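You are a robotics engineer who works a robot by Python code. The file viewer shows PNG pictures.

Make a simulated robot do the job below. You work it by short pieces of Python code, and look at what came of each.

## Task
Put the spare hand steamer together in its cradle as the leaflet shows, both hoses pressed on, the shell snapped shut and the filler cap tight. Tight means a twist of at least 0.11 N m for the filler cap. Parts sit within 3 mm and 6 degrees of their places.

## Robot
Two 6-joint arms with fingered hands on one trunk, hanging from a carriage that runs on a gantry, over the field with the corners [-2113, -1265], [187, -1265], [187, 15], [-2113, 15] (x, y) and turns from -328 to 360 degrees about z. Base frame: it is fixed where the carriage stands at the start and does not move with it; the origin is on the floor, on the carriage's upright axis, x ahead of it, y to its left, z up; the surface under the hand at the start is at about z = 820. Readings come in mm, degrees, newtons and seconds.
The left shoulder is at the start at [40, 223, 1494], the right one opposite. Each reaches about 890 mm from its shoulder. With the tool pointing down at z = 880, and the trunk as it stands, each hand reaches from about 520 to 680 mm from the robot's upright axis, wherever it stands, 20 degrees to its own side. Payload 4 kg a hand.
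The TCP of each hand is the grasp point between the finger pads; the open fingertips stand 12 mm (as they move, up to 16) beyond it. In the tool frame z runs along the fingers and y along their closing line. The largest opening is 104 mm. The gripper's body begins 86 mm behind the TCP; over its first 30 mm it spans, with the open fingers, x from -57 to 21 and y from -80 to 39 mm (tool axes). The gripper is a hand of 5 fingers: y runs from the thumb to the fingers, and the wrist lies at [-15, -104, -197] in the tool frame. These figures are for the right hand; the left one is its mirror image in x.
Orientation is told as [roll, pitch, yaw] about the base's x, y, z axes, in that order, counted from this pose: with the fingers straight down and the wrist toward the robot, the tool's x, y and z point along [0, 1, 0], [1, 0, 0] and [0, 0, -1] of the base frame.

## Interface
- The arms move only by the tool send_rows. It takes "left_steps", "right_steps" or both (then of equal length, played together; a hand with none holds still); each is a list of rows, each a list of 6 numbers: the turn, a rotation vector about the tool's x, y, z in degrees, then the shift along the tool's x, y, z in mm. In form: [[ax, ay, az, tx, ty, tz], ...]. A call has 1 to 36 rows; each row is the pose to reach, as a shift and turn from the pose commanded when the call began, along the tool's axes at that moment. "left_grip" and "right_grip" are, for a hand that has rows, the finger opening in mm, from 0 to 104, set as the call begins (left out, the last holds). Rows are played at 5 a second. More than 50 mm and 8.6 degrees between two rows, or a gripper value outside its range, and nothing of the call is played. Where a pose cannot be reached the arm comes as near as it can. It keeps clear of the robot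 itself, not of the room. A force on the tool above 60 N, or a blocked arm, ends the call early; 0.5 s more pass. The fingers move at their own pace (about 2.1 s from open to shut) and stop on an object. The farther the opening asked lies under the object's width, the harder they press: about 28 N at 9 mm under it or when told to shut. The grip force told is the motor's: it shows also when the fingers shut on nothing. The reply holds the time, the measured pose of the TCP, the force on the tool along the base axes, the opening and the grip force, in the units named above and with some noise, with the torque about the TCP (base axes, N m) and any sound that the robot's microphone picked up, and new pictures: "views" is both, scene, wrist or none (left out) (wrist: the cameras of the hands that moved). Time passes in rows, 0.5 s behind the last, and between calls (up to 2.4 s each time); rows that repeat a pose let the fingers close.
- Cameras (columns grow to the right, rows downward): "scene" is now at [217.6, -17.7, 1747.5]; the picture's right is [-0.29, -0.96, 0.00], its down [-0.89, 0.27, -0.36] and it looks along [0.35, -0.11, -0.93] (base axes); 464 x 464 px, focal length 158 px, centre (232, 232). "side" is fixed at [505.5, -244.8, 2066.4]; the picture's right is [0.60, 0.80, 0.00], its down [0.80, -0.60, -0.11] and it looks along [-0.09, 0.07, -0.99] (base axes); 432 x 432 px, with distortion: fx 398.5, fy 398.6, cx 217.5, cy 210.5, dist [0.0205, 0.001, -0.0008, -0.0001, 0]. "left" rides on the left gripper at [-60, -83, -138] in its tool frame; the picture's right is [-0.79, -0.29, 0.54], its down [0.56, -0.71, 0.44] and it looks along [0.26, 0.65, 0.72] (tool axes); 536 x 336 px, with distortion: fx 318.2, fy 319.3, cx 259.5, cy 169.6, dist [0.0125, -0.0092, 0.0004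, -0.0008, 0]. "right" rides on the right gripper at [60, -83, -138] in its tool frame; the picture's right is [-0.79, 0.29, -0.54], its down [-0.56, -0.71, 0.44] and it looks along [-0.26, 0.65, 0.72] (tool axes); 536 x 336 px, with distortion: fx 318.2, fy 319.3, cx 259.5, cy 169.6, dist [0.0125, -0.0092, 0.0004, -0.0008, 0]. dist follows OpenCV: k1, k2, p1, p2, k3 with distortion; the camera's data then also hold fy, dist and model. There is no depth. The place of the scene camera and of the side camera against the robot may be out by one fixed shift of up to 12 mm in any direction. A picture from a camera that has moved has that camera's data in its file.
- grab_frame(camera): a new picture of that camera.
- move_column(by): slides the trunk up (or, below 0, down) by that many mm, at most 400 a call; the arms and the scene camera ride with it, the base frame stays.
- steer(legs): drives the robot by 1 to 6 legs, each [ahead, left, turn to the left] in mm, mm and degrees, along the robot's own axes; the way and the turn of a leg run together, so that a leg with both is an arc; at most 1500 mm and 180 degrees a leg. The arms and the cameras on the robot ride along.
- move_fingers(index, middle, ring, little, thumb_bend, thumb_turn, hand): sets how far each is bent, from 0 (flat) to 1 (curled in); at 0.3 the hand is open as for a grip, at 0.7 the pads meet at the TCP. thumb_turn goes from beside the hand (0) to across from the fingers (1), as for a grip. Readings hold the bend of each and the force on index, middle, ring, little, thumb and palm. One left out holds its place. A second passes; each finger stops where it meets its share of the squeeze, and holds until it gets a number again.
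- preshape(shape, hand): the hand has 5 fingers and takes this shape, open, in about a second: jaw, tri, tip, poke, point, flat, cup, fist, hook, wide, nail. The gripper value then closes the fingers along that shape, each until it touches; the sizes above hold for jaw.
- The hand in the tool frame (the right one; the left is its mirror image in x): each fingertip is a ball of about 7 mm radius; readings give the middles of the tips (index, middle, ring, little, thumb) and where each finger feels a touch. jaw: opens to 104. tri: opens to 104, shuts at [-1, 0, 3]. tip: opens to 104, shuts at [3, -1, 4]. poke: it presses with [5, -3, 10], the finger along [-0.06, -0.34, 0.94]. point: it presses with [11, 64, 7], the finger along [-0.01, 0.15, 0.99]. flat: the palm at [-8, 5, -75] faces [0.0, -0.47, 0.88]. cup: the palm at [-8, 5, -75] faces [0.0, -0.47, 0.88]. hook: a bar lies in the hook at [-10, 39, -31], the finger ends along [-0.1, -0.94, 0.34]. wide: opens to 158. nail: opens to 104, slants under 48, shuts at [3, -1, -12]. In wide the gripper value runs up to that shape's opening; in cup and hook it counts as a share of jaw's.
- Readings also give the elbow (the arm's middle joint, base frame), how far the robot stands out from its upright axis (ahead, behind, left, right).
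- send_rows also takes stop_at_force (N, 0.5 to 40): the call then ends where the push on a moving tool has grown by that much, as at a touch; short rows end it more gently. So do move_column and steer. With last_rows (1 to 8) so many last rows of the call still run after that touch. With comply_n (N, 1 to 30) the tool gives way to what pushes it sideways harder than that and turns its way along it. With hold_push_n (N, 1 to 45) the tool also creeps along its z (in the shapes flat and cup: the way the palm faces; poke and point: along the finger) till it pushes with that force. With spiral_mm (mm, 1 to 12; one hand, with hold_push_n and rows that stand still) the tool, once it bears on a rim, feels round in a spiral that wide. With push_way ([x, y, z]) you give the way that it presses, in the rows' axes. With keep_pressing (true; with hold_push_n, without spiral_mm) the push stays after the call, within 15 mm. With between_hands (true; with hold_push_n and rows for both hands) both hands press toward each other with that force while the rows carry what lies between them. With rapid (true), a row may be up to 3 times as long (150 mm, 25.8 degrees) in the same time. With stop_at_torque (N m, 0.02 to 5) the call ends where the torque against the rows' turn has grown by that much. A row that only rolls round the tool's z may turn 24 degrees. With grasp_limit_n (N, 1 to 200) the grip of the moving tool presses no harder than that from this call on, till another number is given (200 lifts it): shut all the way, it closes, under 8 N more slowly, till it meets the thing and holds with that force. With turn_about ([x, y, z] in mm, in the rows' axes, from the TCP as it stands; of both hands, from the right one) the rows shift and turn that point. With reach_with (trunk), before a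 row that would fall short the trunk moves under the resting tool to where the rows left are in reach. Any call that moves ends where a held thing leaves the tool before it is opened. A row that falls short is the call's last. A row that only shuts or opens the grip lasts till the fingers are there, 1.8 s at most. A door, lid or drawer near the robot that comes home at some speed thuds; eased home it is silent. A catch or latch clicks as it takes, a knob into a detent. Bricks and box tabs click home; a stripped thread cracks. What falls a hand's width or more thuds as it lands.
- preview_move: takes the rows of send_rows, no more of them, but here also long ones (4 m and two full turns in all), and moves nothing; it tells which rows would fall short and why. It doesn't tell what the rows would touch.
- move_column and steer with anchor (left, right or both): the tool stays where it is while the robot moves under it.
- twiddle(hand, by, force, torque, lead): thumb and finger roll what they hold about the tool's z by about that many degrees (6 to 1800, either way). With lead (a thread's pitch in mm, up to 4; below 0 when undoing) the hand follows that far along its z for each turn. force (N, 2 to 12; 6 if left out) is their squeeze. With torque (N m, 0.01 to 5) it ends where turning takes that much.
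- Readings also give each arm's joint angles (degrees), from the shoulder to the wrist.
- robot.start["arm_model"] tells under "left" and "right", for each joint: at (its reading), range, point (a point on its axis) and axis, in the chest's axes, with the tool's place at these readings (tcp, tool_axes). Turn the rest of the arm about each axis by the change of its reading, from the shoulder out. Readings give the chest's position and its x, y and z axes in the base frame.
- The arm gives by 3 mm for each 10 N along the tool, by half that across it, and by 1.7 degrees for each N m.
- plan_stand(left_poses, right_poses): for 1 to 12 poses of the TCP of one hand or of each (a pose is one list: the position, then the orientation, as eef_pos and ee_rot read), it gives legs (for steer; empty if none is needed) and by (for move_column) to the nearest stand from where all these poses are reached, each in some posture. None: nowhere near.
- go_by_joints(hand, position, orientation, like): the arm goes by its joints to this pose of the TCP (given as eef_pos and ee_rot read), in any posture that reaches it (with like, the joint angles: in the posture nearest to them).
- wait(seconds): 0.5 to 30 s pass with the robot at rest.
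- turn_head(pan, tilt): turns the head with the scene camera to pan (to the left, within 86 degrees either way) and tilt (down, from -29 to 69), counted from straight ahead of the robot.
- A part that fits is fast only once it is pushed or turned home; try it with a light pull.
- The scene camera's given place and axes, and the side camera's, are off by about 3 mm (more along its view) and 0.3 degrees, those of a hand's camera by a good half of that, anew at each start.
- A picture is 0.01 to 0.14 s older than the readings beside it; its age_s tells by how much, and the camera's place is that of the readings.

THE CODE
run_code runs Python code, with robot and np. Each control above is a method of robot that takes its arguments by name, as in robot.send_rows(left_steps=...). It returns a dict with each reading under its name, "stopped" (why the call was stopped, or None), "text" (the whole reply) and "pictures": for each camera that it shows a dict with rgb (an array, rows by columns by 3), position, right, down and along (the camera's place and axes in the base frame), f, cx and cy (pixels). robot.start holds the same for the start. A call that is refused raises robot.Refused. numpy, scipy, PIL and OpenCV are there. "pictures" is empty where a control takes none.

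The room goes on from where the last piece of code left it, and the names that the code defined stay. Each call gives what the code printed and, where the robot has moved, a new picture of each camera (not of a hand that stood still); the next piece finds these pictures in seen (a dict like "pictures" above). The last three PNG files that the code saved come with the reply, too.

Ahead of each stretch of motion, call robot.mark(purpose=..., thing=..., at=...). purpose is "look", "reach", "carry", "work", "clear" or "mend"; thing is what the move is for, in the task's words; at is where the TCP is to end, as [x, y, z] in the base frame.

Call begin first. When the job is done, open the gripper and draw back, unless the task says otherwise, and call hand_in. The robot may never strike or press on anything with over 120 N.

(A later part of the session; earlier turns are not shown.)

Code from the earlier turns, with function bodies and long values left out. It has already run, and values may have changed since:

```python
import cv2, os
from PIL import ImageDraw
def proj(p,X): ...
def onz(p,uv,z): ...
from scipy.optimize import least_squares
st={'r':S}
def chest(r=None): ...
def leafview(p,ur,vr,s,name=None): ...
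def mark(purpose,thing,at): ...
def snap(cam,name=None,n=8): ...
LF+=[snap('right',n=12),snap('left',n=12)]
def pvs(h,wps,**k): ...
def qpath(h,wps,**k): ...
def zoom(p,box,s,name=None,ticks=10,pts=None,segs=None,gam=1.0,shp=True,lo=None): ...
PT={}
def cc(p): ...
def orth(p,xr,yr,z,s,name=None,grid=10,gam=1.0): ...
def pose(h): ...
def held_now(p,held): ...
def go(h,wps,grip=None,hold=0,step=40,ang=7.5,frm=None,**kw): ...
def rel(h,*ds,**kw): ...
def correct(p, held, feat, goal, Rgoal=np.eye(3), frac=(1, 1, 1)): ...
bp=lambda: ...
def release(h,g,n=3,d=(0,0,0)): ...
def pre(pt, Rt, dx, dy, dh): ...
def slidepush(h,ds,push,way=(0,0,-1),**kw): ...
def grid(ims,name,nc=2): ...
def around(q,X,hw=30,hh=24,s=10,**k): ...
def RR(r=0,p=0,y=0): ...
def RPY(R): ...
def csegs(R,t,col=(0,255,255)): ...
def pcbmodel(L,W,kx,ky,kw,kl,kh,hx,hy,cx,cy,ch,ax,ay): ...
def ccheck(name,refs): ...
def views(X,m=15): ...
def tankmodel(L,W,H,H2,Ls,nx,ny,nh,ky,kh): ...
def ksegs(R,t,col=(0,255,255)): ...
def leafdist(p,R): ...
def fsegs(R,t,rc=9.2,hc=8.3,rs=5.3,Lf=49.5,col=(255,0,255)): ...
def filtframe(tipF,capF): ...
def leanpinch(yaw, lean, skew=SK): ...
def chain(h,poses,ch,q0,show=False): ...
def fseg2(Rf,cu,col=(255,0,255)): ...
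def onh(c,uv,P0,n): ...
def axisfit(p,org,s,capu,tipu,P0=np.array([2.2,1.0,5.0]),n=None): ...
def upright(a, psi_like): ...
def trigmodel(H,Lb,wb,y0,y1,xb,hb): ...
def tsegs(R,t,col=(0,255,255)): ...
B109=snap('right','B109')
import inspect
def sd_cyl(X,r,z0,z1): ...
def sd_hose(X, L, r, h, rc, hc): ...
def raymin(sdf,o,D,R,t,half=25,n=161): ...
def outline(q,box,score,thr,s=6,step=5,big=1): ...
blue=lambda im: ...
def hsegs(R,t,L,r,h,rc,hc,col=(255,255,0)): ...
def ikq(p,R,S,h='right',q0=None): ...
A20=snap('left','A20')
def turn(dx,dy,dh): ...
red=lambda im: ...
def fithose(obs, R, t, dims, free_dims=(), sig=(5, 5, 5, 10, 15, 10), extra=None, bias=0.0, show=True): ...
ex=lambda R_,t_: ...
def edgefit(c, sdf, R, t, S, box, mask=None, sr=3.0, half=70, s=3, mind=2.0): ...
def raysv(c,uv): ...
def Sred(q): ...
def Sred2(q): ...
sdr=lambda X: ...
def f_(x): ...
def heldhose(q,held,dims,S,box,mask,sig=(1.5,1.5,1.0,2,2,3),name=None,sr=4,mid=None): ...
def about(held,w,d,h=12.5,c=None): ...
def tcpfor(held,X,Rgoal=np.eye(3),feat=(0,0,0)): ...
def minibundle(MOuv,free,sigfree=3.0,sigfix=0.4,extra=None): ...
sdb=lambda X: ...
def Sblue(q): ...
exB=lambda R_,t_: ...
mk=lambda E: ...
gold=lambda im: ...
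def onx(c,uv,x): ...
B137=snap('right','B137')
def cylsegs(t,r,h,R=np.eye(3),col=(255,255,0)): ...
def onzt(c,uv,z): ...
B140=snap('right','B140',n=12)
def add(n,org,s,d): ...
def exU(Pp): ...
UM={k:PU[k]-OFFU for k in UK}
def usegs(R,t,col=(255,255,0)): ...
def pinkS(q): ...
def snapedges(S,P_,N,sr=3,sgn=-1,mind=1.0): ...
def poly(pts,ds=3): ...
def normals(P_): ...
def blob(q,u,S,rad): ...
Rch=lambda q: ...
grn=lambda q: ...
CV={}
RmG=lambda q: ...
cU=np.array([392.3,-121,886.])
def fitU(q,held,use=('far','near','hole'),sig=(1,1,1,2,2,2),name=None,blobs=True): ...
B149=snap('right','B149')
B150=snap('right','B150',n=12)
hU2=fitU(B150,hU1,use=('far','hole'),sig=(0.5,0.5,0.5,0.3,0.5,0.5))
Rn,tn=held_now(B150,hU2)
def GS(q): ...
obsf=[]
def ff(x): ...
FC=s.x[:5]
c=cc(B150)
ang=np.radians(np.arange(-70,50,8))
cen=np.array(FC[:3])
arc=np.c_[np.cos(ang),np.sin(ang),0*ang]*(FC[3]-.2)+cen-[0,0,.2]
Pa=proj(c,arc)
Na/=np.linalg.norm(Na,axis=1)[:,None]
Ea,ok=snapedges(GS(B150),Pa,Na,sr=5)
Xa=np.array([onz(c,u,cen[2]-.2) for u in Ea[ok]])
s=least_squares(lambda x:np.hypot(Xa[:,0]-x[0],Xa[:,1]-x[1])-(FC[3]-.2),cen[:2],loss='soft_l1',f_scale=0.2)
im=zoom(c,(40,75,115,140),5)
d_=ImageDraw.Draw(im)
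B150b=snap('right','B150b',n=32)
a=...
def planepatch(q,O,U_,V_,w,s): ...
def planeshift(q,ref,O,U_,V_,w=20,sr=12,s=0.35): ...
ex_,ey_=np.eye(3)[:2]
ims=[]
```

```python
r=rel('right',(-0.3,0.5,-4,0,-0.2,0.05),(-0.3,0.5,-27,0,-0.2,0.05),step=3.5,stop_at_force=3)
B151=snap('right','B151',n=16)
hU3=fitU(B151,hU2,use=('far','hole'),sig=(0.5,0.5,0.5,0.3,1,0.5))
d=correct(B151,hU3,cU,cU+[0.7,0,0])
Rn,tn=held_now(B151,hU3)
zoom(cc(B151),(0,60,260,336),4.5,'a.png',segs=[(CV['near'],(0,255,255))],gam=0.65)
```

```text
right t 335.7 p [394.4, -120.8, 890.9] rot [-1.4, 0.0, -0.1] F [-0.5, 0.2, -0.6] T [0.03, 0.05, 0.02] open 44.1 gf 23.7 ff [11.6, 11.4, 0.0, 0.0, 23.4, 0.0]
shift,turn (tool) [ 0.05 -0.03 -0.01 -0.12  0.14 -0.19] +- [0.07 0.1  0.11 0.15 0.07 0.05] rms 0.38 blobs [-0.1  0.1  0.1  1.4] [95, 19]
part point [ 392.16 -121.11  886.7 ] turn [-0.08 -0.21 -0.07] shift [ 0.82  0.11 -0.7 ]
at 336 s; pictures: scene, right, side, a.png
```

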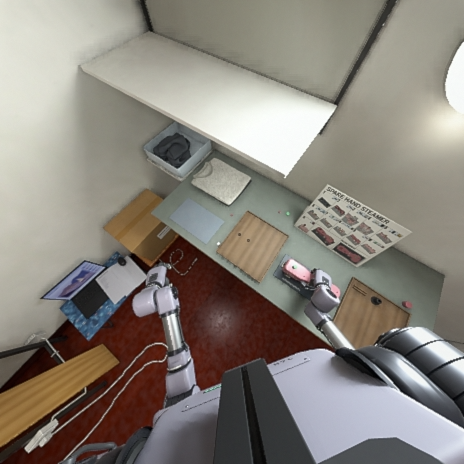

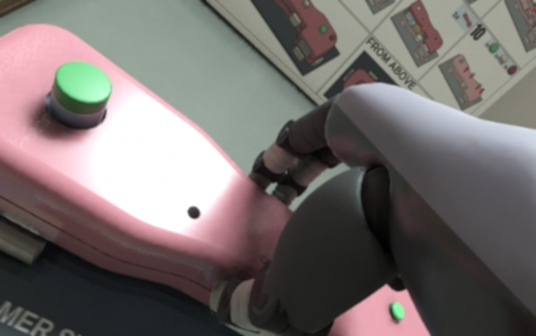

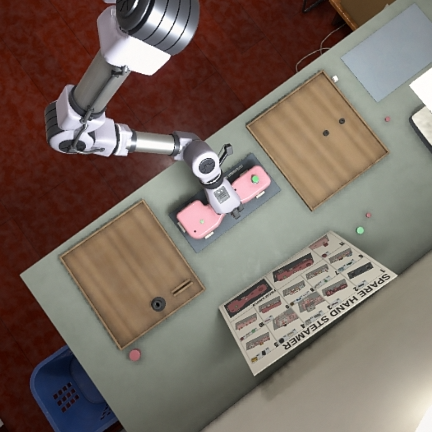

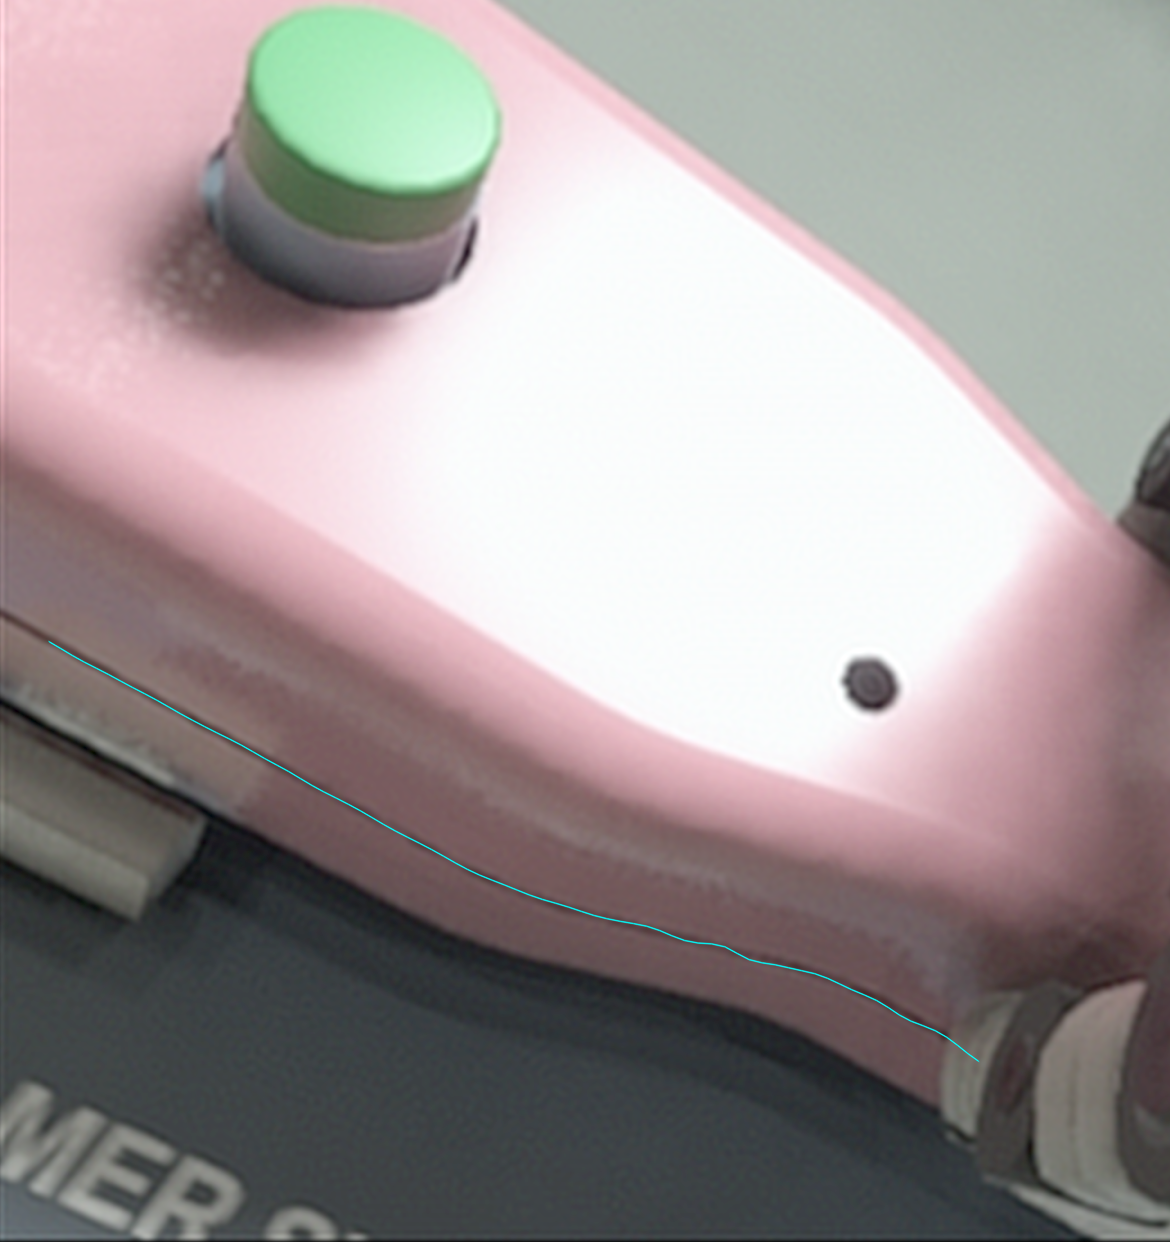

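```python
mark('work','upper shell',(394,-121,888))
r=slidepush('right',[(0,0,0)]*7,16)
B152=snap('right','B152',n=16)
hU4=fitU(B152,hU3,use=('far','hole'),sig=(0.5,0.5,1,0.3,1,0.5))
d=correct(B152,hU4,cU,cU+[0.7,0,0])
zoom(cc(B152),(0,60,260,336),4.5,'a.png',gam=0.65)
```

```text
right t 337.3 p [395.4, -119.2, 888.9] rot [-1.4, -0.3, 0.0] F [-2.5, -0.7, 15.0] T [0.01, 0.08, -0.08] open 41.5 gf 24.1 ff [11.7, 12.4, 0.0, 0.0, 26.5, 0.0]
  | heard: snap
["right joints allow a turn about the tool's z of: [110.0, -50.0]", 'heard: snap']
shift,turn (tool) [-0.53 -1.07 -1.1   0.33 -0.03 -0.36] +- [0.08 0.1  0.12 0.17 0.07 0.06] rms 0.65 blobs [-0.2  0.  -0.4  0.9] [95, 19]
part point [ 393.48 -120.81  885.58] turn [-0.15 -0.21 -0.38] shift [-0.48 -0.19  0.43]
at 337 s; pictures: scene, side, a.png
```

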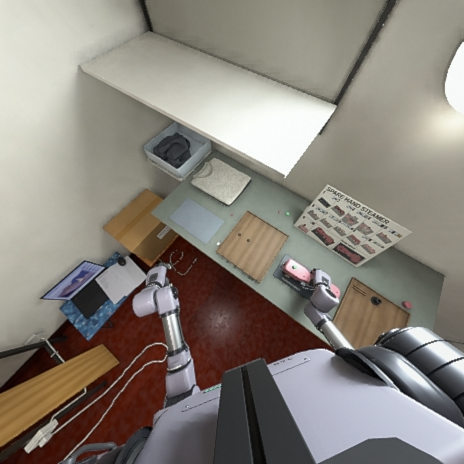

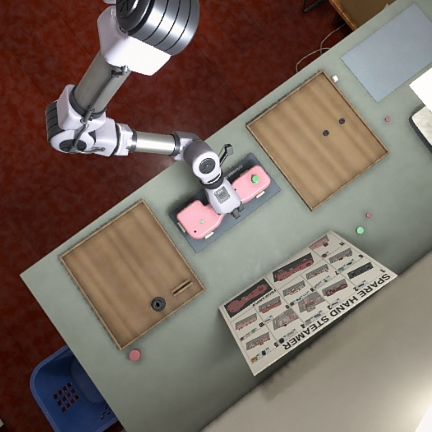

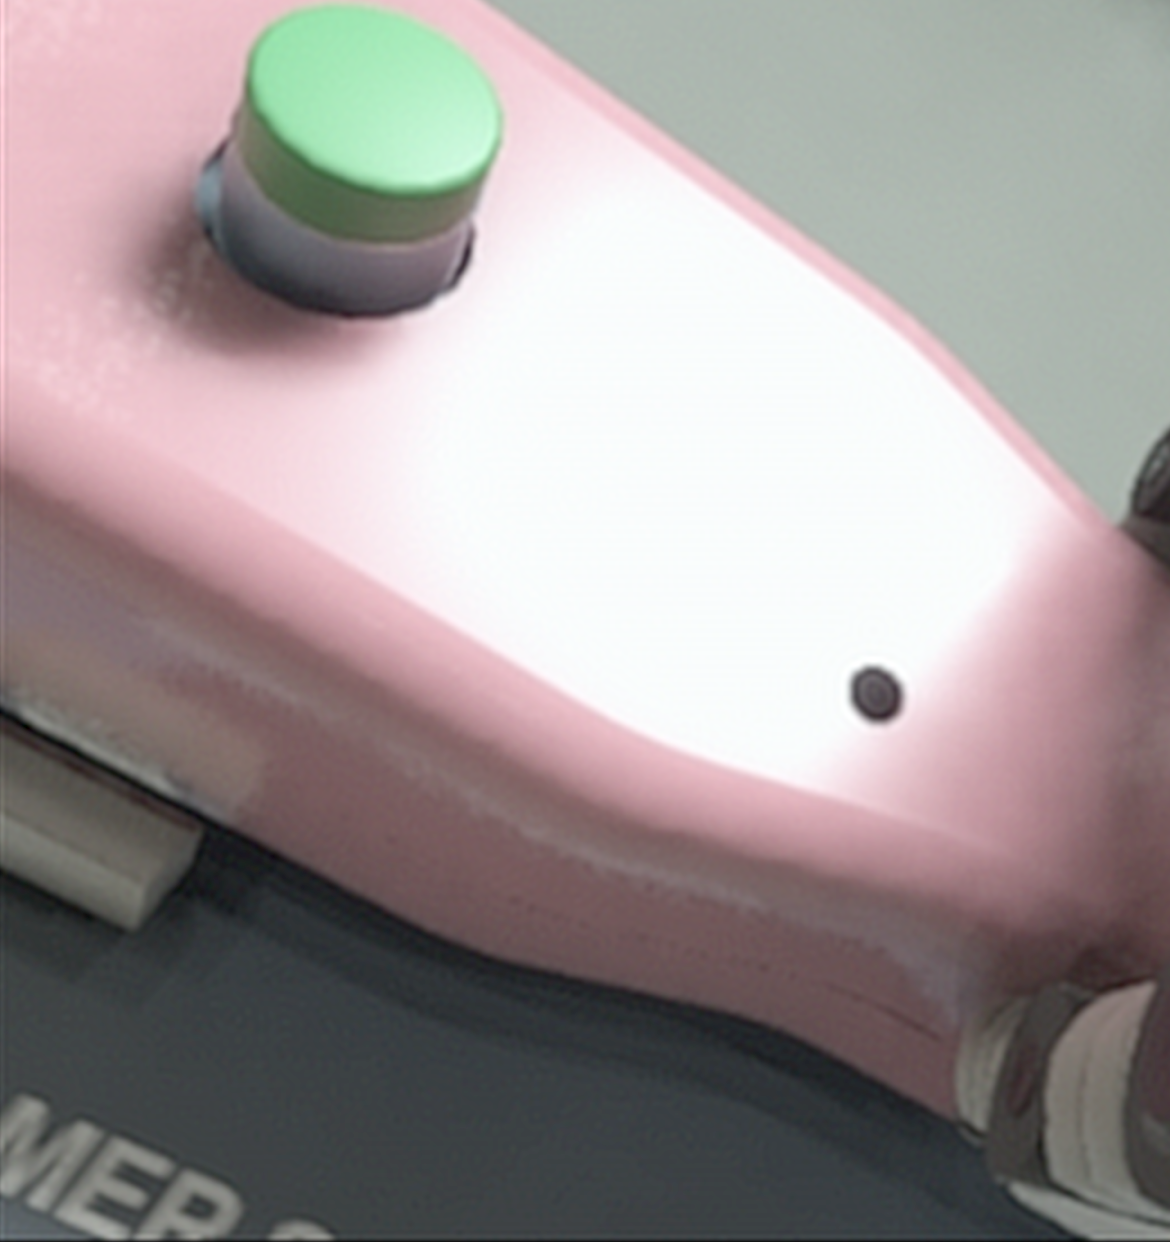

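```python
mark('clear','upper shell',(394,-121,940))
r=release('right',68,n=4,d=(-0.8,0,5.5))
B153=snap('right','B153',n=12)
a=leafview(B137,(230,425),(0,75),6); b=leafview(B140,(230,425),(0,75),6); grid([a,b],'a.png',1)
a=leafview(LF[5],(330,425),(70,160),7); b=leafview(B140,(330,425),(70,160),7); c_=leafview(B149,(70,260),(0,75),7); grid([a,b],'b.png',2); c_.save('c.png')
```

```text
right t 338.6 p [392.3, -121.7, 888.8] rot [-1.4, -0.2, 0.0] F [0.2, 0.3, -0.3] T [-0.01, 0.03, 0.03] open 67.4 gf 0.1 ff [0.0, 0.1, 0.0, 0.0, 0.0, 0.0]
at 339 s; pictures: scene, right, side, a.png, b.png, c.png
```

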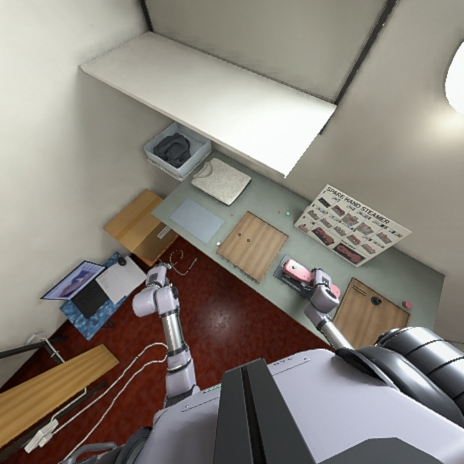

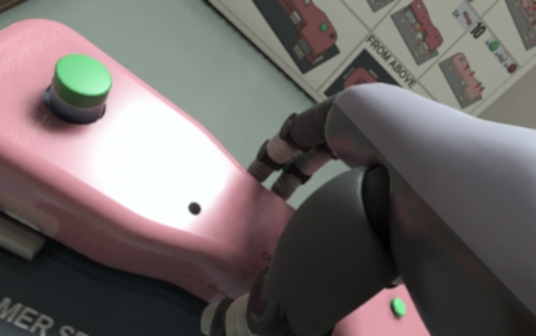

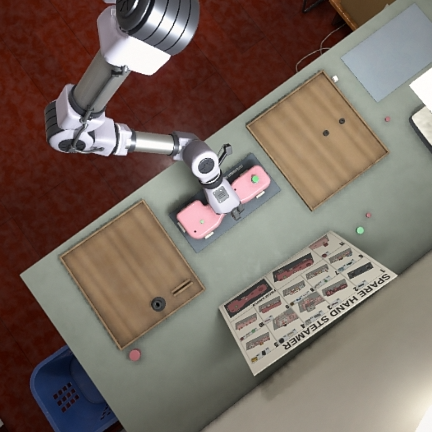

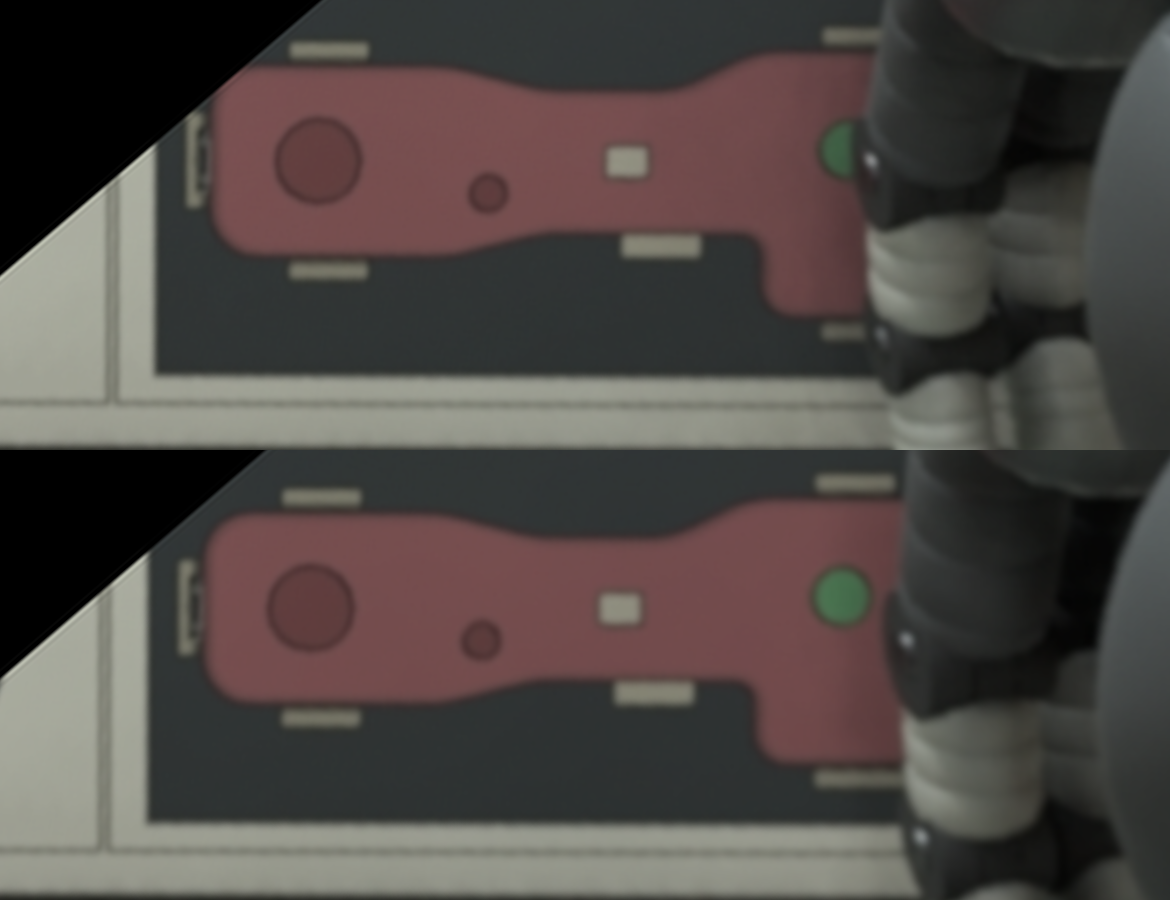

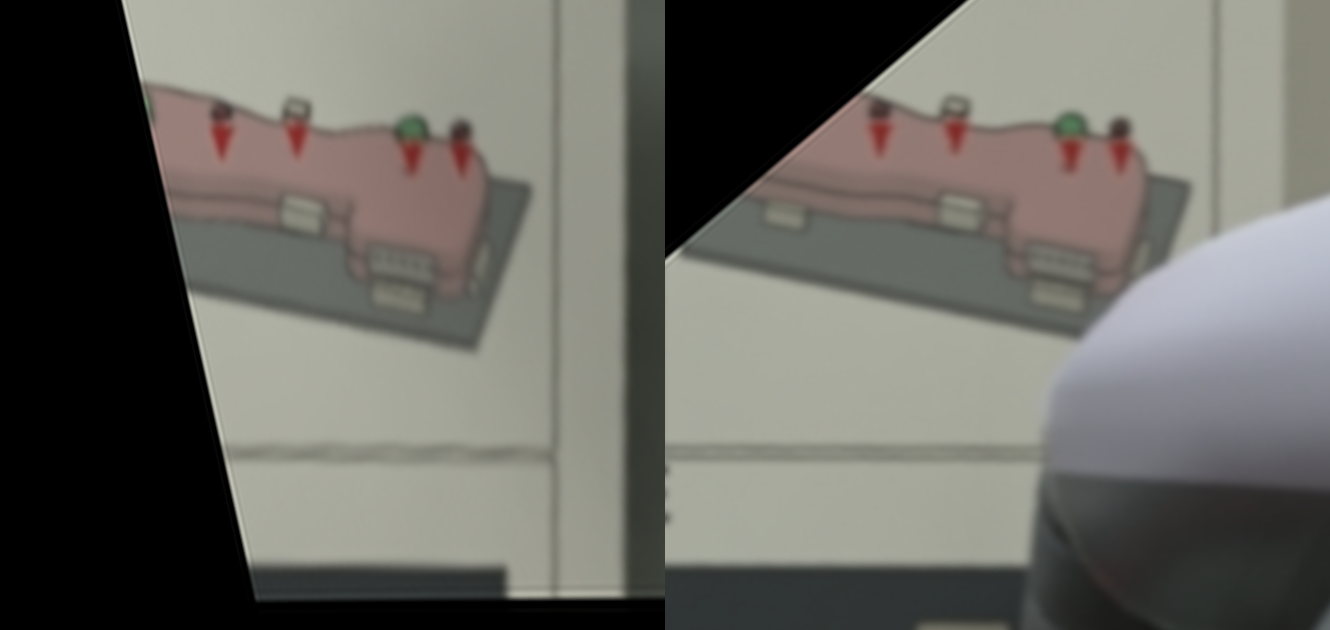

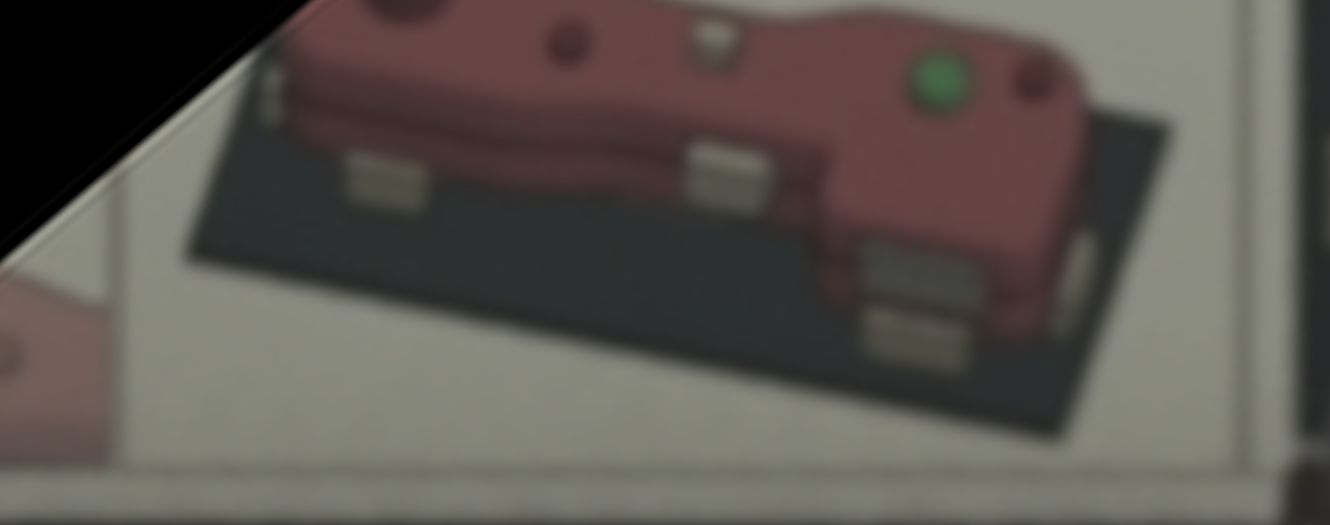

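```python
for nm,X in [('button',(705,157,826)),('plugA',(683,205,828)),('plugB',(485,440,828)),('slider',(283,392,826)),('cap',(593,-618,835))]:
    print(nm); views(X,m=8)
```

```text
button
('B1', [324, 71], [-334, -514, 307])
('B2', [318, 15], [-334, -706, 307])
('B3', [318, 15], [-334, -706, 307])
('B4', [318, 15], [-334, -706, 307])
('B5', [327, 74], [-343, -510, 306])
('B33', [382, 78], [-391, -451, 223])
('B34', [386, 74], [-389, -451, 211])
('B35', [388, 73], [-390, -451, 207])
('B36', [366, 77], [-387, -478, 247])
('B86', [168, 47], [-392, -204, 277])
('B87', [179, 36], [-398, -192, 235])
('B88', [178, 19], [-401, -193, 212])
('B89', [177, 19], [-400, -195, 211])
('B90', [245, 42], [-396, -205, 277])
('B94', [268, 74], [-355, -257, 284])
('B95', [268, 74], [-355, -257, 284])
('B96', [268, 74], [-355, -257, 284])
('B144', [62, 56], [-219, -43, 240])
plugA
('A1', [273, 29], [-485, 12, 281])
('B1', [315, 49], [-312, -562, 305])
('A2', [229, 11], [-461, -26, 202])
('B5', [318, 53], [-321, -558, 304])
('B33', [371, 54], [-369, -499, 221])
('B34', [374, 49], [-367, -499, 209])
('B35', [376, 48], [-368, -499, 205])
('B36', [356, 54], [-365, -526, 245])
('A10', [319, 26], [-396, 7, 265])
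('B86', [130, 41], [-370, -252, 275])
('B87', [139, 30], [-376, -240, 233])
('B88', [136, 12], [-379, -241, 210])
('B89', [136, 12], [-378, -243, 209])
('B90', [214, 22], [-374, -253, 275])
('B94', [247, 47], [-333, -305, 282])
('B95', [247, 47], [-333, -305, 282])
('B96', [247, 47], [-333, -305, 282])
plugB
('B14', [427, 41], [-214, -985, 224])
('B15', [458, 39], [-247, -967, 165])
('B16', [458, 38], [-247, -967, 165])
('B17', [367, 26], [-151, -754, 241])
('B18', [371, 13], [-151, -751, 228])
('A8', [311, 34], [-367, -130, 265])
('B60', [269, 72], [-109, -727, 242])
('B63', [356, 22], [-140, -619, 208])
('B64', [367, 27], [-140, -622, 192])
('B65', [368, 27], [-140, -622, 192])
('B66', [334, 30], [-143, -631, 250])
('B102', [198, 284], [-95, -640, 140])
('B103', [215, 282], [-92, -637, 112])
('B104', [216, 282], [-93, -637, 111])
slider
('A8', [353, 157], [-165, -82, 267])
('A11', [325, 285], [-58, -106, 267])
('B67', [268, 20], [85, -483, 250])
('A12', [365, 321], [-22, -79, 268])
('A13', [432, 108], [-192, -55, 267])
('B101', [215, 97], [185, -635, 118])
('B102', [198, 175], [107, -592, 142])
('B103', [215, 173], [110, -589, 114])
('B104', [216, 174], [109, -589, 113])
('B105', [379, 55], [39, -789, 268])
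('B106', [432, 53], [11, -856, 193])
cap
('B29', [299, 45], [-367, 50, 185])
('B61', [205, 137], [-85, 147, 194])
('B118', [280, 32], [-463, 7, 238])
('B119', [311, 14], [-415, 0, 174])
('B122', [299, 31], [-414, 11, 198])
('B130', [462, 85], [-382, 539, 143])
('B131', [463, 84], [-382, 538, 141])
at 339 s; pictures: none, as the robot has not moved
```

```python
A21=None
SEL=[('B144',(705,157,826)),('B86',(705,157,826)),('B33',(705,157,826)),('B94',(705,157,826)),('B88',(705,157,826)),
('A10',(683,205,828)),('B145',(683,205,828)),('B86',(683,205,828)),('A2',(683,205,828)),('B88',(683,205,828)),
('A11',(485,440,828)),('A12',(485,440,828)),('A8',(485,440,828)),('B64',(485,440,828)),('B60',(485,440,828)),
('A11',(283,392,826)),('A13',(283,392,826)),('A8',(283,392,826)),('A12',(283,392,826)),('B61',(593,-618,835))]
ims=[];OS=[]
for n,X in SEL:
    im,org=around(globals()[n],X,19,19,8,pts={n:np.array([X[0],X[1],821.7])},gam=0.85) if n!='B61' else around(globals()[n],X,38,38,4,pts={n:np.array([X[0],X[1],821.7])},gam=0.85); ims.append(im); OS.append(org)
grid(ims,'a.png',5)
```

```text
at 339 s; pictures: a.png
```

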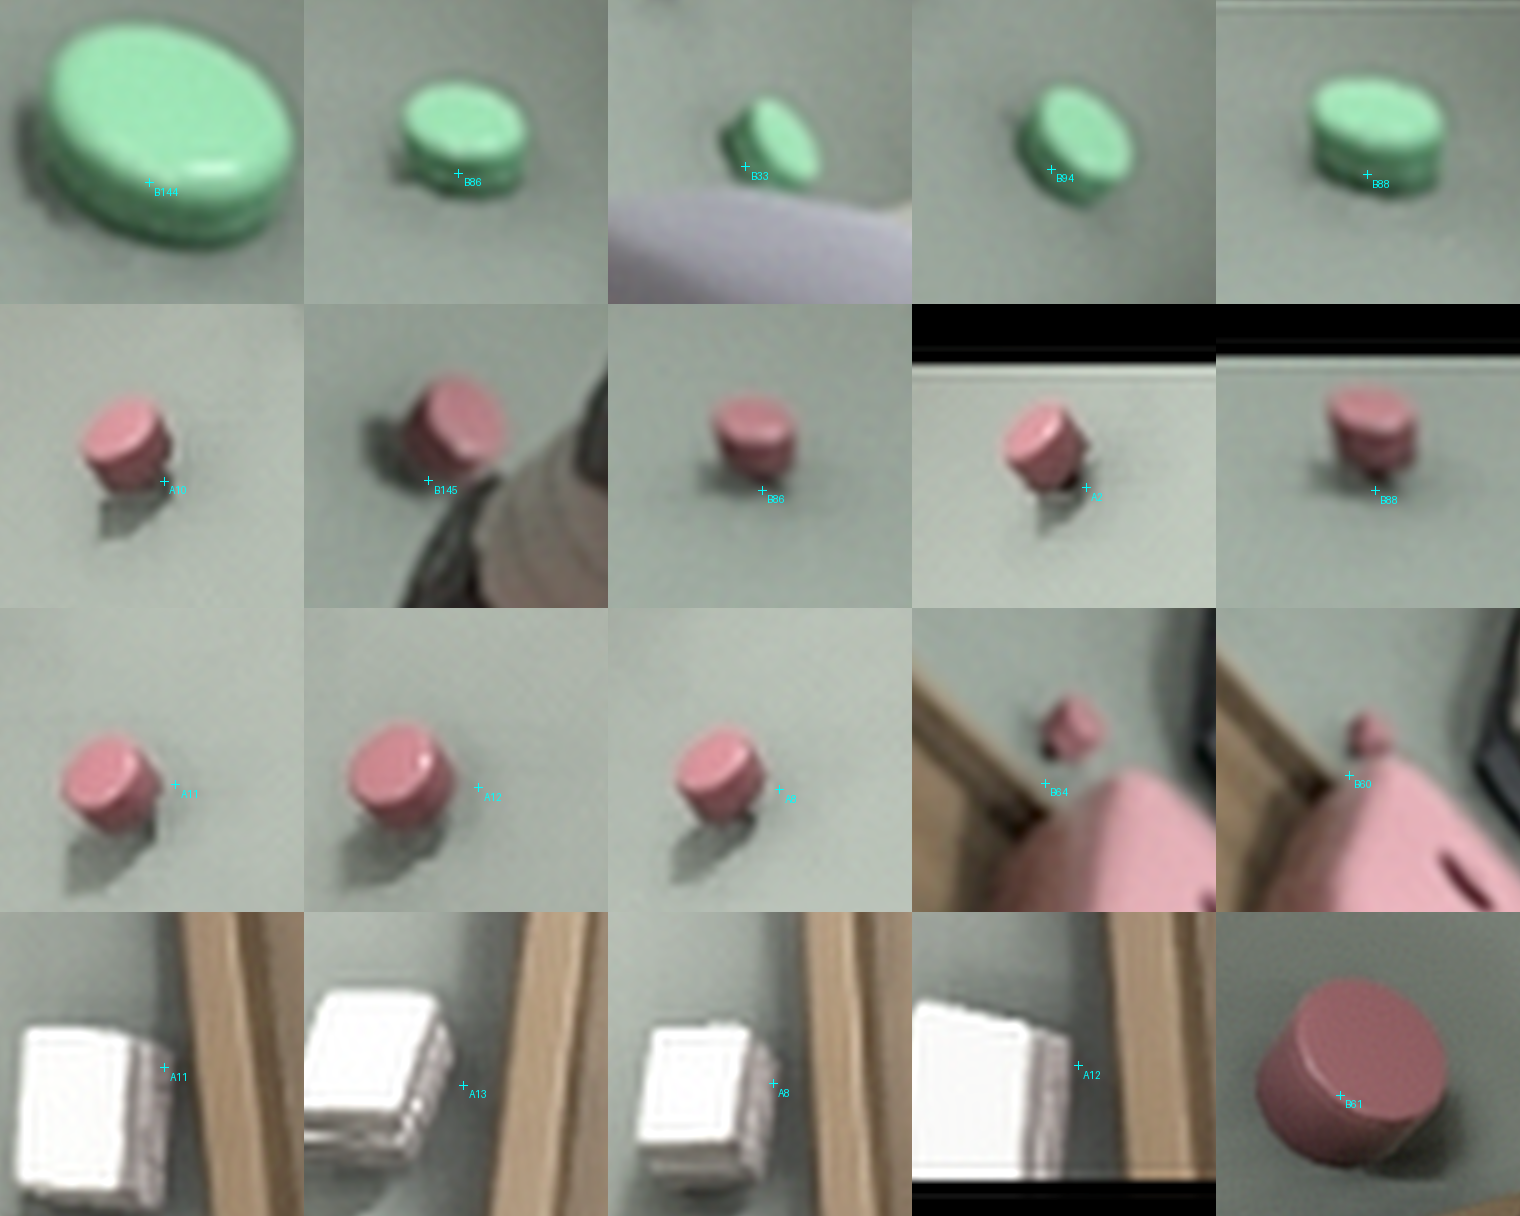

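```python
def fitcyl(names,X,score,thr,r0,z0,z1,fixz0=False,hw=22,mask=None,csig=0.9,bias=0.):
    Ob=[];ims=[]
    for n in names:
        q=globals()[n]; c=cc(q); u=proj(c,np.array([X[0],X[1],(z0+z1)/2])).astype(int); box=(max(u[0]-hw,0),max(u[1]-hw,0),u[0]+hw,u[1]+hw)
        uv=outline(q,box,score,thr,step=5)
        if mask and n in mask: uv=uv[mask[n](uv)]
        Ob.append((c,uv,raysv(c,uv),box))
    def ff(x):
        out=[]
        for i,(c,uv,D,_) in enumerate(Ob):
            t=np.array([x[0],x[1],0])+x[6+3*i:9+3*i]; tt_=t+[0,0,z1]
            out.append((raymin(lambda X:sd_cyl(X,x[2]-1,x[3]-z1+1,x[4]-z1-1)-1,c['position'],D,np.eye(3),tt_,half=r0+z1-z0+8)-x[5]*np.linalg.norm(c['position']-tt_)/318)/0.5)
        out.append(x[6:]/csig); out.append([(x[5]-bias)/0.2,(x[3]-z0)/(0.2 if fixz0 else 3)]); return np.concatenate(out)
    s=least_squares(ff,np.r_[X[0],X[1],r0,z0,z1,0.01,np.zeros(3*len(names))+.01],loss='soft_l1'); sd=np.sqrt(np.diag(np.linalg.inv(s.jac.T@s.jac)))
    print('x,y,r,z0,z1,bias',s.x[:6].round(2),'+-',sd[:5].round(1),'shifts',s.x[6:].round(1),'rms',np.sqrt(np.mean(s.fun**2)).round(2)); x=s.x
    for i,(c,uv,D,box) in enumerate(Ob):
        im=zoom(c,box,130/hw,segs=cylsegs(np.array([x[0],x[1],x[3]])+x[6+3*i:9+3*i],x[2],x[4]-x[3])); d_=ImageDraw.Draw(im)
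        for u in (uv-box[:2])*130/hw: d_.point(tuple(u),fill=(0,0,255))
        ims.append(im)
    return x[:5],ims
gsc=lambda im:im[...,1]-0.5*(im[...,0]+im[...,2]); rsc=lambda im:im[...,0]-im[...,1]
BT,i1=fitcyl(['B144','B86','B94','B88'],(705,157),gsc,27,10.5,821.7,831,fixz0=True)
PA,i2=fitcyl(['A10','B86','A2','B88','B145'],(683,205),rsc,18,7,826,835,hw=14,mask={'B145':lambda uv:(uv[:,0]+uv[:,1]<401)})
PB,i3=fitcyl(['A11','A12','A8','B64'],(487,443),rsc,18,7,826,835,hw=12)
FCAP,i4=fitcyl(['B61','B29','B118','B122'],(593,-618),rsc,15,16,821.7,846,fixz0=True,hw=30,mask={'B118':lambda uv:uv[:,1]<33+0.6*(uv[:,0]-268)-4,'B122':lambda uv:uv[:,1]<33+0.6*(uv[:,0]-286)-4})
grid(i1+i2+i3+i4,'a.png',6)
```

```text
x,y,r,z0,z1,bias [711.69 158.81  10.98 821.82 829.14   0.09] +- [1.1 0.9 0.2 0.2 0.3] shifts [-0.6 -1.9 -0.7  0.1  0.2  0.7 -0.2  2.4  0.7  0.8 -0.2  1.5] rms 0.78
x,y,r,z0,z1,bias [686.26 206.94   5.62 827.36 834.33   0.51] +- [1.2 0.5 0.3 0.8 0.8] shifts [-0.5  0.5 -0.  -0.   0.3 -0.2 -0.  -0.4  0.6  0.4 -0.3 -0.   0.1 -0.  -0.1] rms 0.83
x,y,r,z0,z1,bias [489.76 450.05   4.99 821.63 828.8    1.51] +- [1.5 1.  0.5 1.2 1.1] shifts [-1.4  0.4 -0.5 -1.1  0.7  0.1  1.3 -0.3  0.2  1.2 -0.7 -0. ] rms 4.29
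Traceback (most recent call last):
  File "code289", line 25, in <module>
    FCAP,i4=fitcyl(['B61','B29','B118','B122'],(593,-618),rsc,15,16,821.7,846,fixz0=True,hw=30,mask={'B118':lambda uv:uv[:,1]<33+0.6*(uv[:,0]-268)-4,'B122':lambda uv:uv[:,1]<33+0.6*(uv[:,0]-286)-4})
            ~~~~~~^^^^^^^^^^^^^^^^^^^^^^^^^^^^^^^^^^^^^^^^^^^^^^^^^^^^^^^^^^^^^^^^^^^^^^^^^^^^^^^^^^^^^^^^^^^^^^^^^^^^^^^^^^^^^^^^^^^^^^^^^^^^^^^^^^^^^^^^^^^^^^^^^^^^^^^^^^^^^^^^^^^^^^^^^^^^^^^^^^^^
  File "code289", line 7, in fitcyl
    Ob.append((c,uv,raysv(c,uv),box))
                    ~~~~~^^^^^^
  File "code228", line 18, in raysv
    K=np.array([[c['f'],0,c['cx']],[0,c.get('fy',c['f']),c['cy']],[0,0,1]]); n=cv2.undistortPoints(np.array(uv,float).reshape(-1,1,2),K,np.array(c.get('dist',[0]*5),float))[:,0]
                                                                               ~~~~~~~~~~~~~~~~~~~^^^^^^^^^^^^^^^^^^^^^^^^^^^^^^^^^^^^^^^^^^^^^^^^^^^^^^^^^^^^^^^^^^^^^^^^^^
cv2.error: OpenCV(4.12.0) /io/opencv/modules/calib3d/src/undistort.dispatch.cpp:347: error: (-215:Assertion failed) CV_IS_MAT(_src) && CV_IS_MAT(_dst) && (_src->rows == 1 || _src->cols == 1) && (_dst->rows == 1 || _dst->cols == 1) && _src->cols + _src->rows - 1 == _dst->rows + _dst->cols - 1 && (CV_MAT_TYPE(_src->type) == CV_32FC2 || CV_MAT_TYPE(_src->type) == CV_64FC2) && (CV_MAT_TYPE(_dst->type) == CV_32FC2 || CV_MAT_TYPE(_dst->type) == CV_64FC2) in function 'cvUndistortPointsInternal'
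at 339 s; pictures: none, as the robot has not moved
```

```python
PB,i3=fitcyl(['A11','A12','A8'],(487,443),rsc,18,6,827.4,834.3,hw=12,fixz0=True)
FCAP,i4=fitcyl(['B61','B29','B119'],(593,-618),rsc,15,16,821.7,846,fixz0=True,hw=30,mask={'B119':lambda uv:(uv[:,1]<20)&(uv[:,1]>2)})
grid(i1+i2+i3+i4,'a.png',6)
def mg(q): return np.min(np.r_[q[0]+66,q[1]+13,144-q[2],q[2]-15,-q[4]-8,172-abs(q[5])])
res=[]
for x in (60,90,120,150):
  for hd in (20,30,40,50):
    S=(x,10,hd); row=[]
    for p_,yws in [((711.7,158.8,833),(15,30,45,60)),((398.3,-221,935),(-20,0,20,40)),((408.7,-254,935),(-20,0,20,40))]:
        best=max(((lambda q,e:(mg(q)-e*5,yw,q))(*ikq(p_,RR(0,0,yw),S,q0=[-20,10,90,-20,-45,hd-yw])) for yw in yws),key=lambda a:a[0]); row.append(best)
    res.append((min(b[0] for b in row),S,row))
res.sort(key=lambda a:-a[0])
for m,S,row in res[:7]: print(m,S,*[(b[1],b[2].astype(int).tolist()) for b in row])
```

```text
Traceback (most recent call last):
  File "code290", line 1, in <module>
    PB,i3=fitcyl(['A11','A12','A8'],(487,443),rsc,18,6,827.4,834.3,hw=12,fixz0=True)
          ~~~~~~^^^^^^^^^^^^^^^^^^^^^^^^^^^^^^^^^^^^^^^^^^^^^^^^^^^^^^^^^^^^^^^^^^^^
  File "code289", line 14, in fitcyl
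    s=least_squares(ff,np.r_[X[0],X[1],r0,z0,z1,0.01,np.zeros(3*len(names))+.01],loss='soft_l1'); sd=np.sqrt(np.diag(np.linalg.inv(s.jac.T@s.jac)))
                                                                                                                     ~~~~~~~~~~~~~^^^^^^^^^^^^^^^
numpy.linalg.LinAlgError: Singular matrix
at 339 s; pictures: none, as the robot has not moved
```

```python
exec(inspect.getsource(fitcyl).replace("np.linalg.inv(s.jac.T@s.jac)","np.linalg.pinv(s.jac.T@s.jac)").replace("/(0.2 if fixz0 else 3)])","/(0.2 if fixz0 else 3),(x[4]-z1)/2,(x[2]-r0)/2])"))
PB,i3=fitcyl(['A11','A12','A8'],(485,443),rsc,18,6,827.4,834.3,hw=12,fixz0=True)
FCAP,i4=fitcyl(['B61','B29'],(593,-618),rsc,15,16,821.7,846,fixz0=True,hw=30)
grid(i1+i2+i3+i4,'a.png',6)
def mg(q): return np.min(np.r_[q[0]+66,q[1]+13,144-q[2],q[2]-15,-q[4]-8,172-abs(q[5])])
res=[]
for x in (60,90,120,150):
  for hd in (20,30,40,50):
    S=(x,10,hd); row=[]
    for p_,yws in [((711.7,158.8,833),(15,30,45,60)),((398.3,-221,935),(-20,0,20,40)),((408.7,-254,935),(-20,0,20,40))]:
        best=max(((lambda q,e:(mg(q)-e*5,yw,q))(*ikq(p_,RR(0,0,yw),S,q0=[-20,10,90,-20,-45,hd-yw])) for yw in yws),key=lambda a:a[0]); row.append(best)
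    res.append((min(b[0] for b in row),S,row))
res.sort(key=lambda a:-a[0])
for m,S,row in res[:7]: print(m,S,*[(b[1],b[2].astype(int).tolist()) for b in row])
```

```text
x,y,r,z0,z1,bias [482.74 446.86   6.78 827.38 835.37   0.06] +- [0.9 0.7 0.2 0.2 0.4] shifts [-0.5 -0.2 -0.4  0.4  0.5  0.5  0.1 -0.3 -0. ] rms 0.47
x,y,r,z0,z1,bias [ 575.94 -610.59   16.86  821.71  846.12   -2.47] +- [56.   2.6  0.3  0.2  0.3] shifts [ 14.9  -1.2   3.9 -27.    2.1  23.1] rms 4.27
8.0 (120, 10, 30) (60, [33, -4, 31, 25, -33, -46]) (-20, [-56, 0, 116, -43, -43, 78]) (-20, [-58, 9, 115, -40, -44, 85])
6.0 (60, 10, 40) (45, [33, 4, 28, 18, -24, -20]) (-20, [-57, 11, 115, -38, -50, 93]) (-20, [-60, 20, 113, -36, -49, 102])
5.0 (150, 10, 30) (60, [24, -6, 45, 19, -37, -41]) (-20, [-60, -3, 115, -48, -39, 81]) (-20, [-61, 6, 115, -45, -40, 88])
3.0 (90, 10, 40) (60, [27, 5, 40, 31, -36, -41]) (-20, [-60, 7, 115, -43, -47, 94]) (-20, [-63, 15, 114, -41, -47, 103])
-3.0 (150, 10, 20) (30, [33, -16, 13, -47, -14, 37]) (0, [-55, 0, 119, -24, -31, 37]) (-20, [-53, 2, 117, -36, -40, 66])
-17.5 (120, 10, 40) (60, [20, 4, 52, 25, -38, -36]) (-20, [-63, 2, 114, -49, -43, 97]) (-20, [-65, 10, 113, -46, -44, 103])
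-22.5 (90, 10, 30) (45, [41, -5, 12, 12, -17, -24]) (-20, [-52, 3, 116, -38, -47, 75]) (-20, [-54, 12, 115, -35, -47, 82])
at 339 s; pictures: a.png
```

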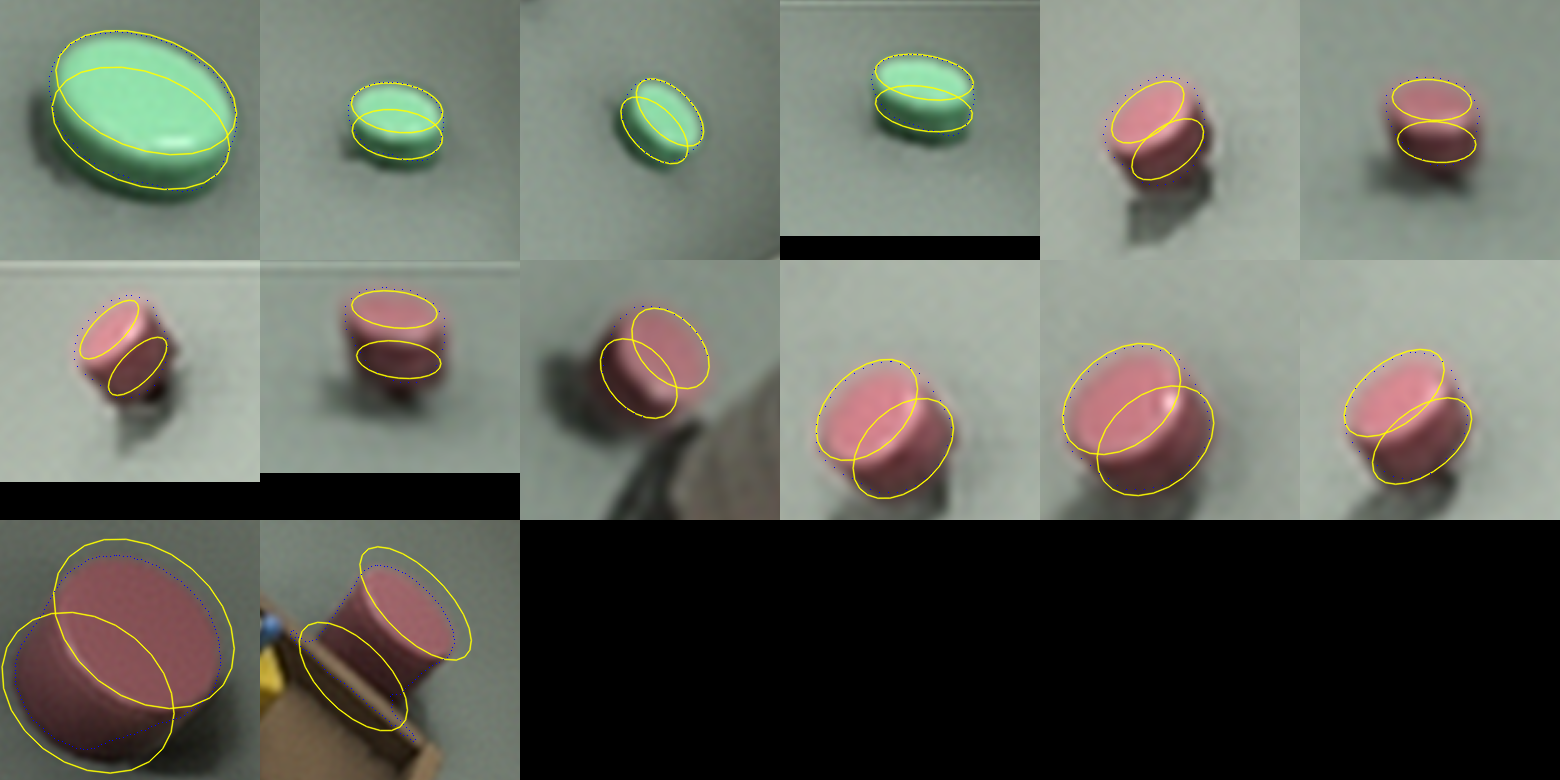

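```python
c_=chest()[0]; hd=st['r']['robot x, y, heading'][2]; S=(72,9,38); dS=(S[0]-c_[0],S[1]-c_[1],S[2]-hd)
pp,Rp=pre((680,178,905),RR(0,0,45),*dS); print(pp,RPY(Rp))
p0,R_=pose('right')
wps=[(p0+[0,0,32],R_,16),(np.array([425,-60,950.]),RR(0,0,10)),(np.array([490,160,945.]),RR(0,0,42)),(pp,Rp)]
t_=pvs('right',wps); print(t_); qpath('right',wps,step=90,ang=20); assert 'every row' in t_
mark('reach','green button',(709,158,833))
r=go('right',wps[:1]); B154=snap('right','B154')
r=go('right',wps[1:],grip=36)
B155=snap('right','B155')
r=turn(*dS)
B156=snap('right','B156')
zoom(cc(B154),(0,0,420,336),3,'a.png',gam=0.75)
zoom(cc(B155),(0,0,420,336),3,'b.png')
zoom(cc(B156),(60,120,340,336),4,'c.png',segs=cylsegs(np.array([709,158,821.7]),11,9)+cylsegs(np.array([686,207,827.4]),6.8,8))
```

```text
[501.41 326.95 905.  ] [ 0.   0.  59.7]
every row is in reach
   [ 393. -122.  905.] [-48.  17. 107. -32. -47.  87.] 0.0
   [ 393. -122.  921.] [-50.  19. 111. -31. -50.  86.] 0.0
   [425. -60. 950.] [-43.  21. 116. -21. -53.  70.] 0.0
   [447.  13. 948.] [-31.  15. 113. -14. -54.  49.] 0.0
   [468.  87. 947.] [-19.  11. 107.  -7. -55.  31.] 0.0
   [490. 160. 945.] [ -7.   8.  99.  -1. -56.  14.] 0.0
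   [496. 243. 925.] [  5.   2.  84.   1. -52.   2.] 0.0
   [501. 327. 905.] [ 19.  -2.  64.   3. -46.  -9.] 0.0
right t 339.6 p [392.8, -120.2, 922.0] rot [-1.4, -0.2, 0.0] F [0.4, -0.2, -0.3] T [0.02, 0.0, 0.0] open 67.5 gf 0.2 ff [0.0, 0.0, 0.0, 0.1, 0.0, 0.0]
right t 342.7 p [500.2, 328.6, 904.5] rot [0.0, 0.2, 60.0] F [-0.6, 0.2, -0.2] T [0.05, 0.01, 0.03] open 35.9 gf 0.1 ff [0.0, 0.0, 0.0, 0.1, 0.0, 0.0]
right t 344.2 p [676.6, 180.9, 905.6] rot [-0.1, -0.1, 45.3] F [0.0, 0.1, 0.4] T [0.04, 0.01, 0.02] open 35.9 gf 0.0 ff [0.0, 0.0, 0.0, 0.0, 0.1, 0.0]
left t 344.2 p [210.0, 441.5, 955.6] rot [-0.3, -0.3, 38.3] F [-0.2, -0.8, 0.7] T [0.03, 0.0, -0.05] open 69.7 gf 0.2 ff [0.0, 0.0, 0.0, 0.1, 0.0, 0.0]
[70.6, 3.7, 38.1] [68.1, 7.9, 1494.0]
at 344 s; pictures: scene, right, left, side, a.png, b.png, c.png
```

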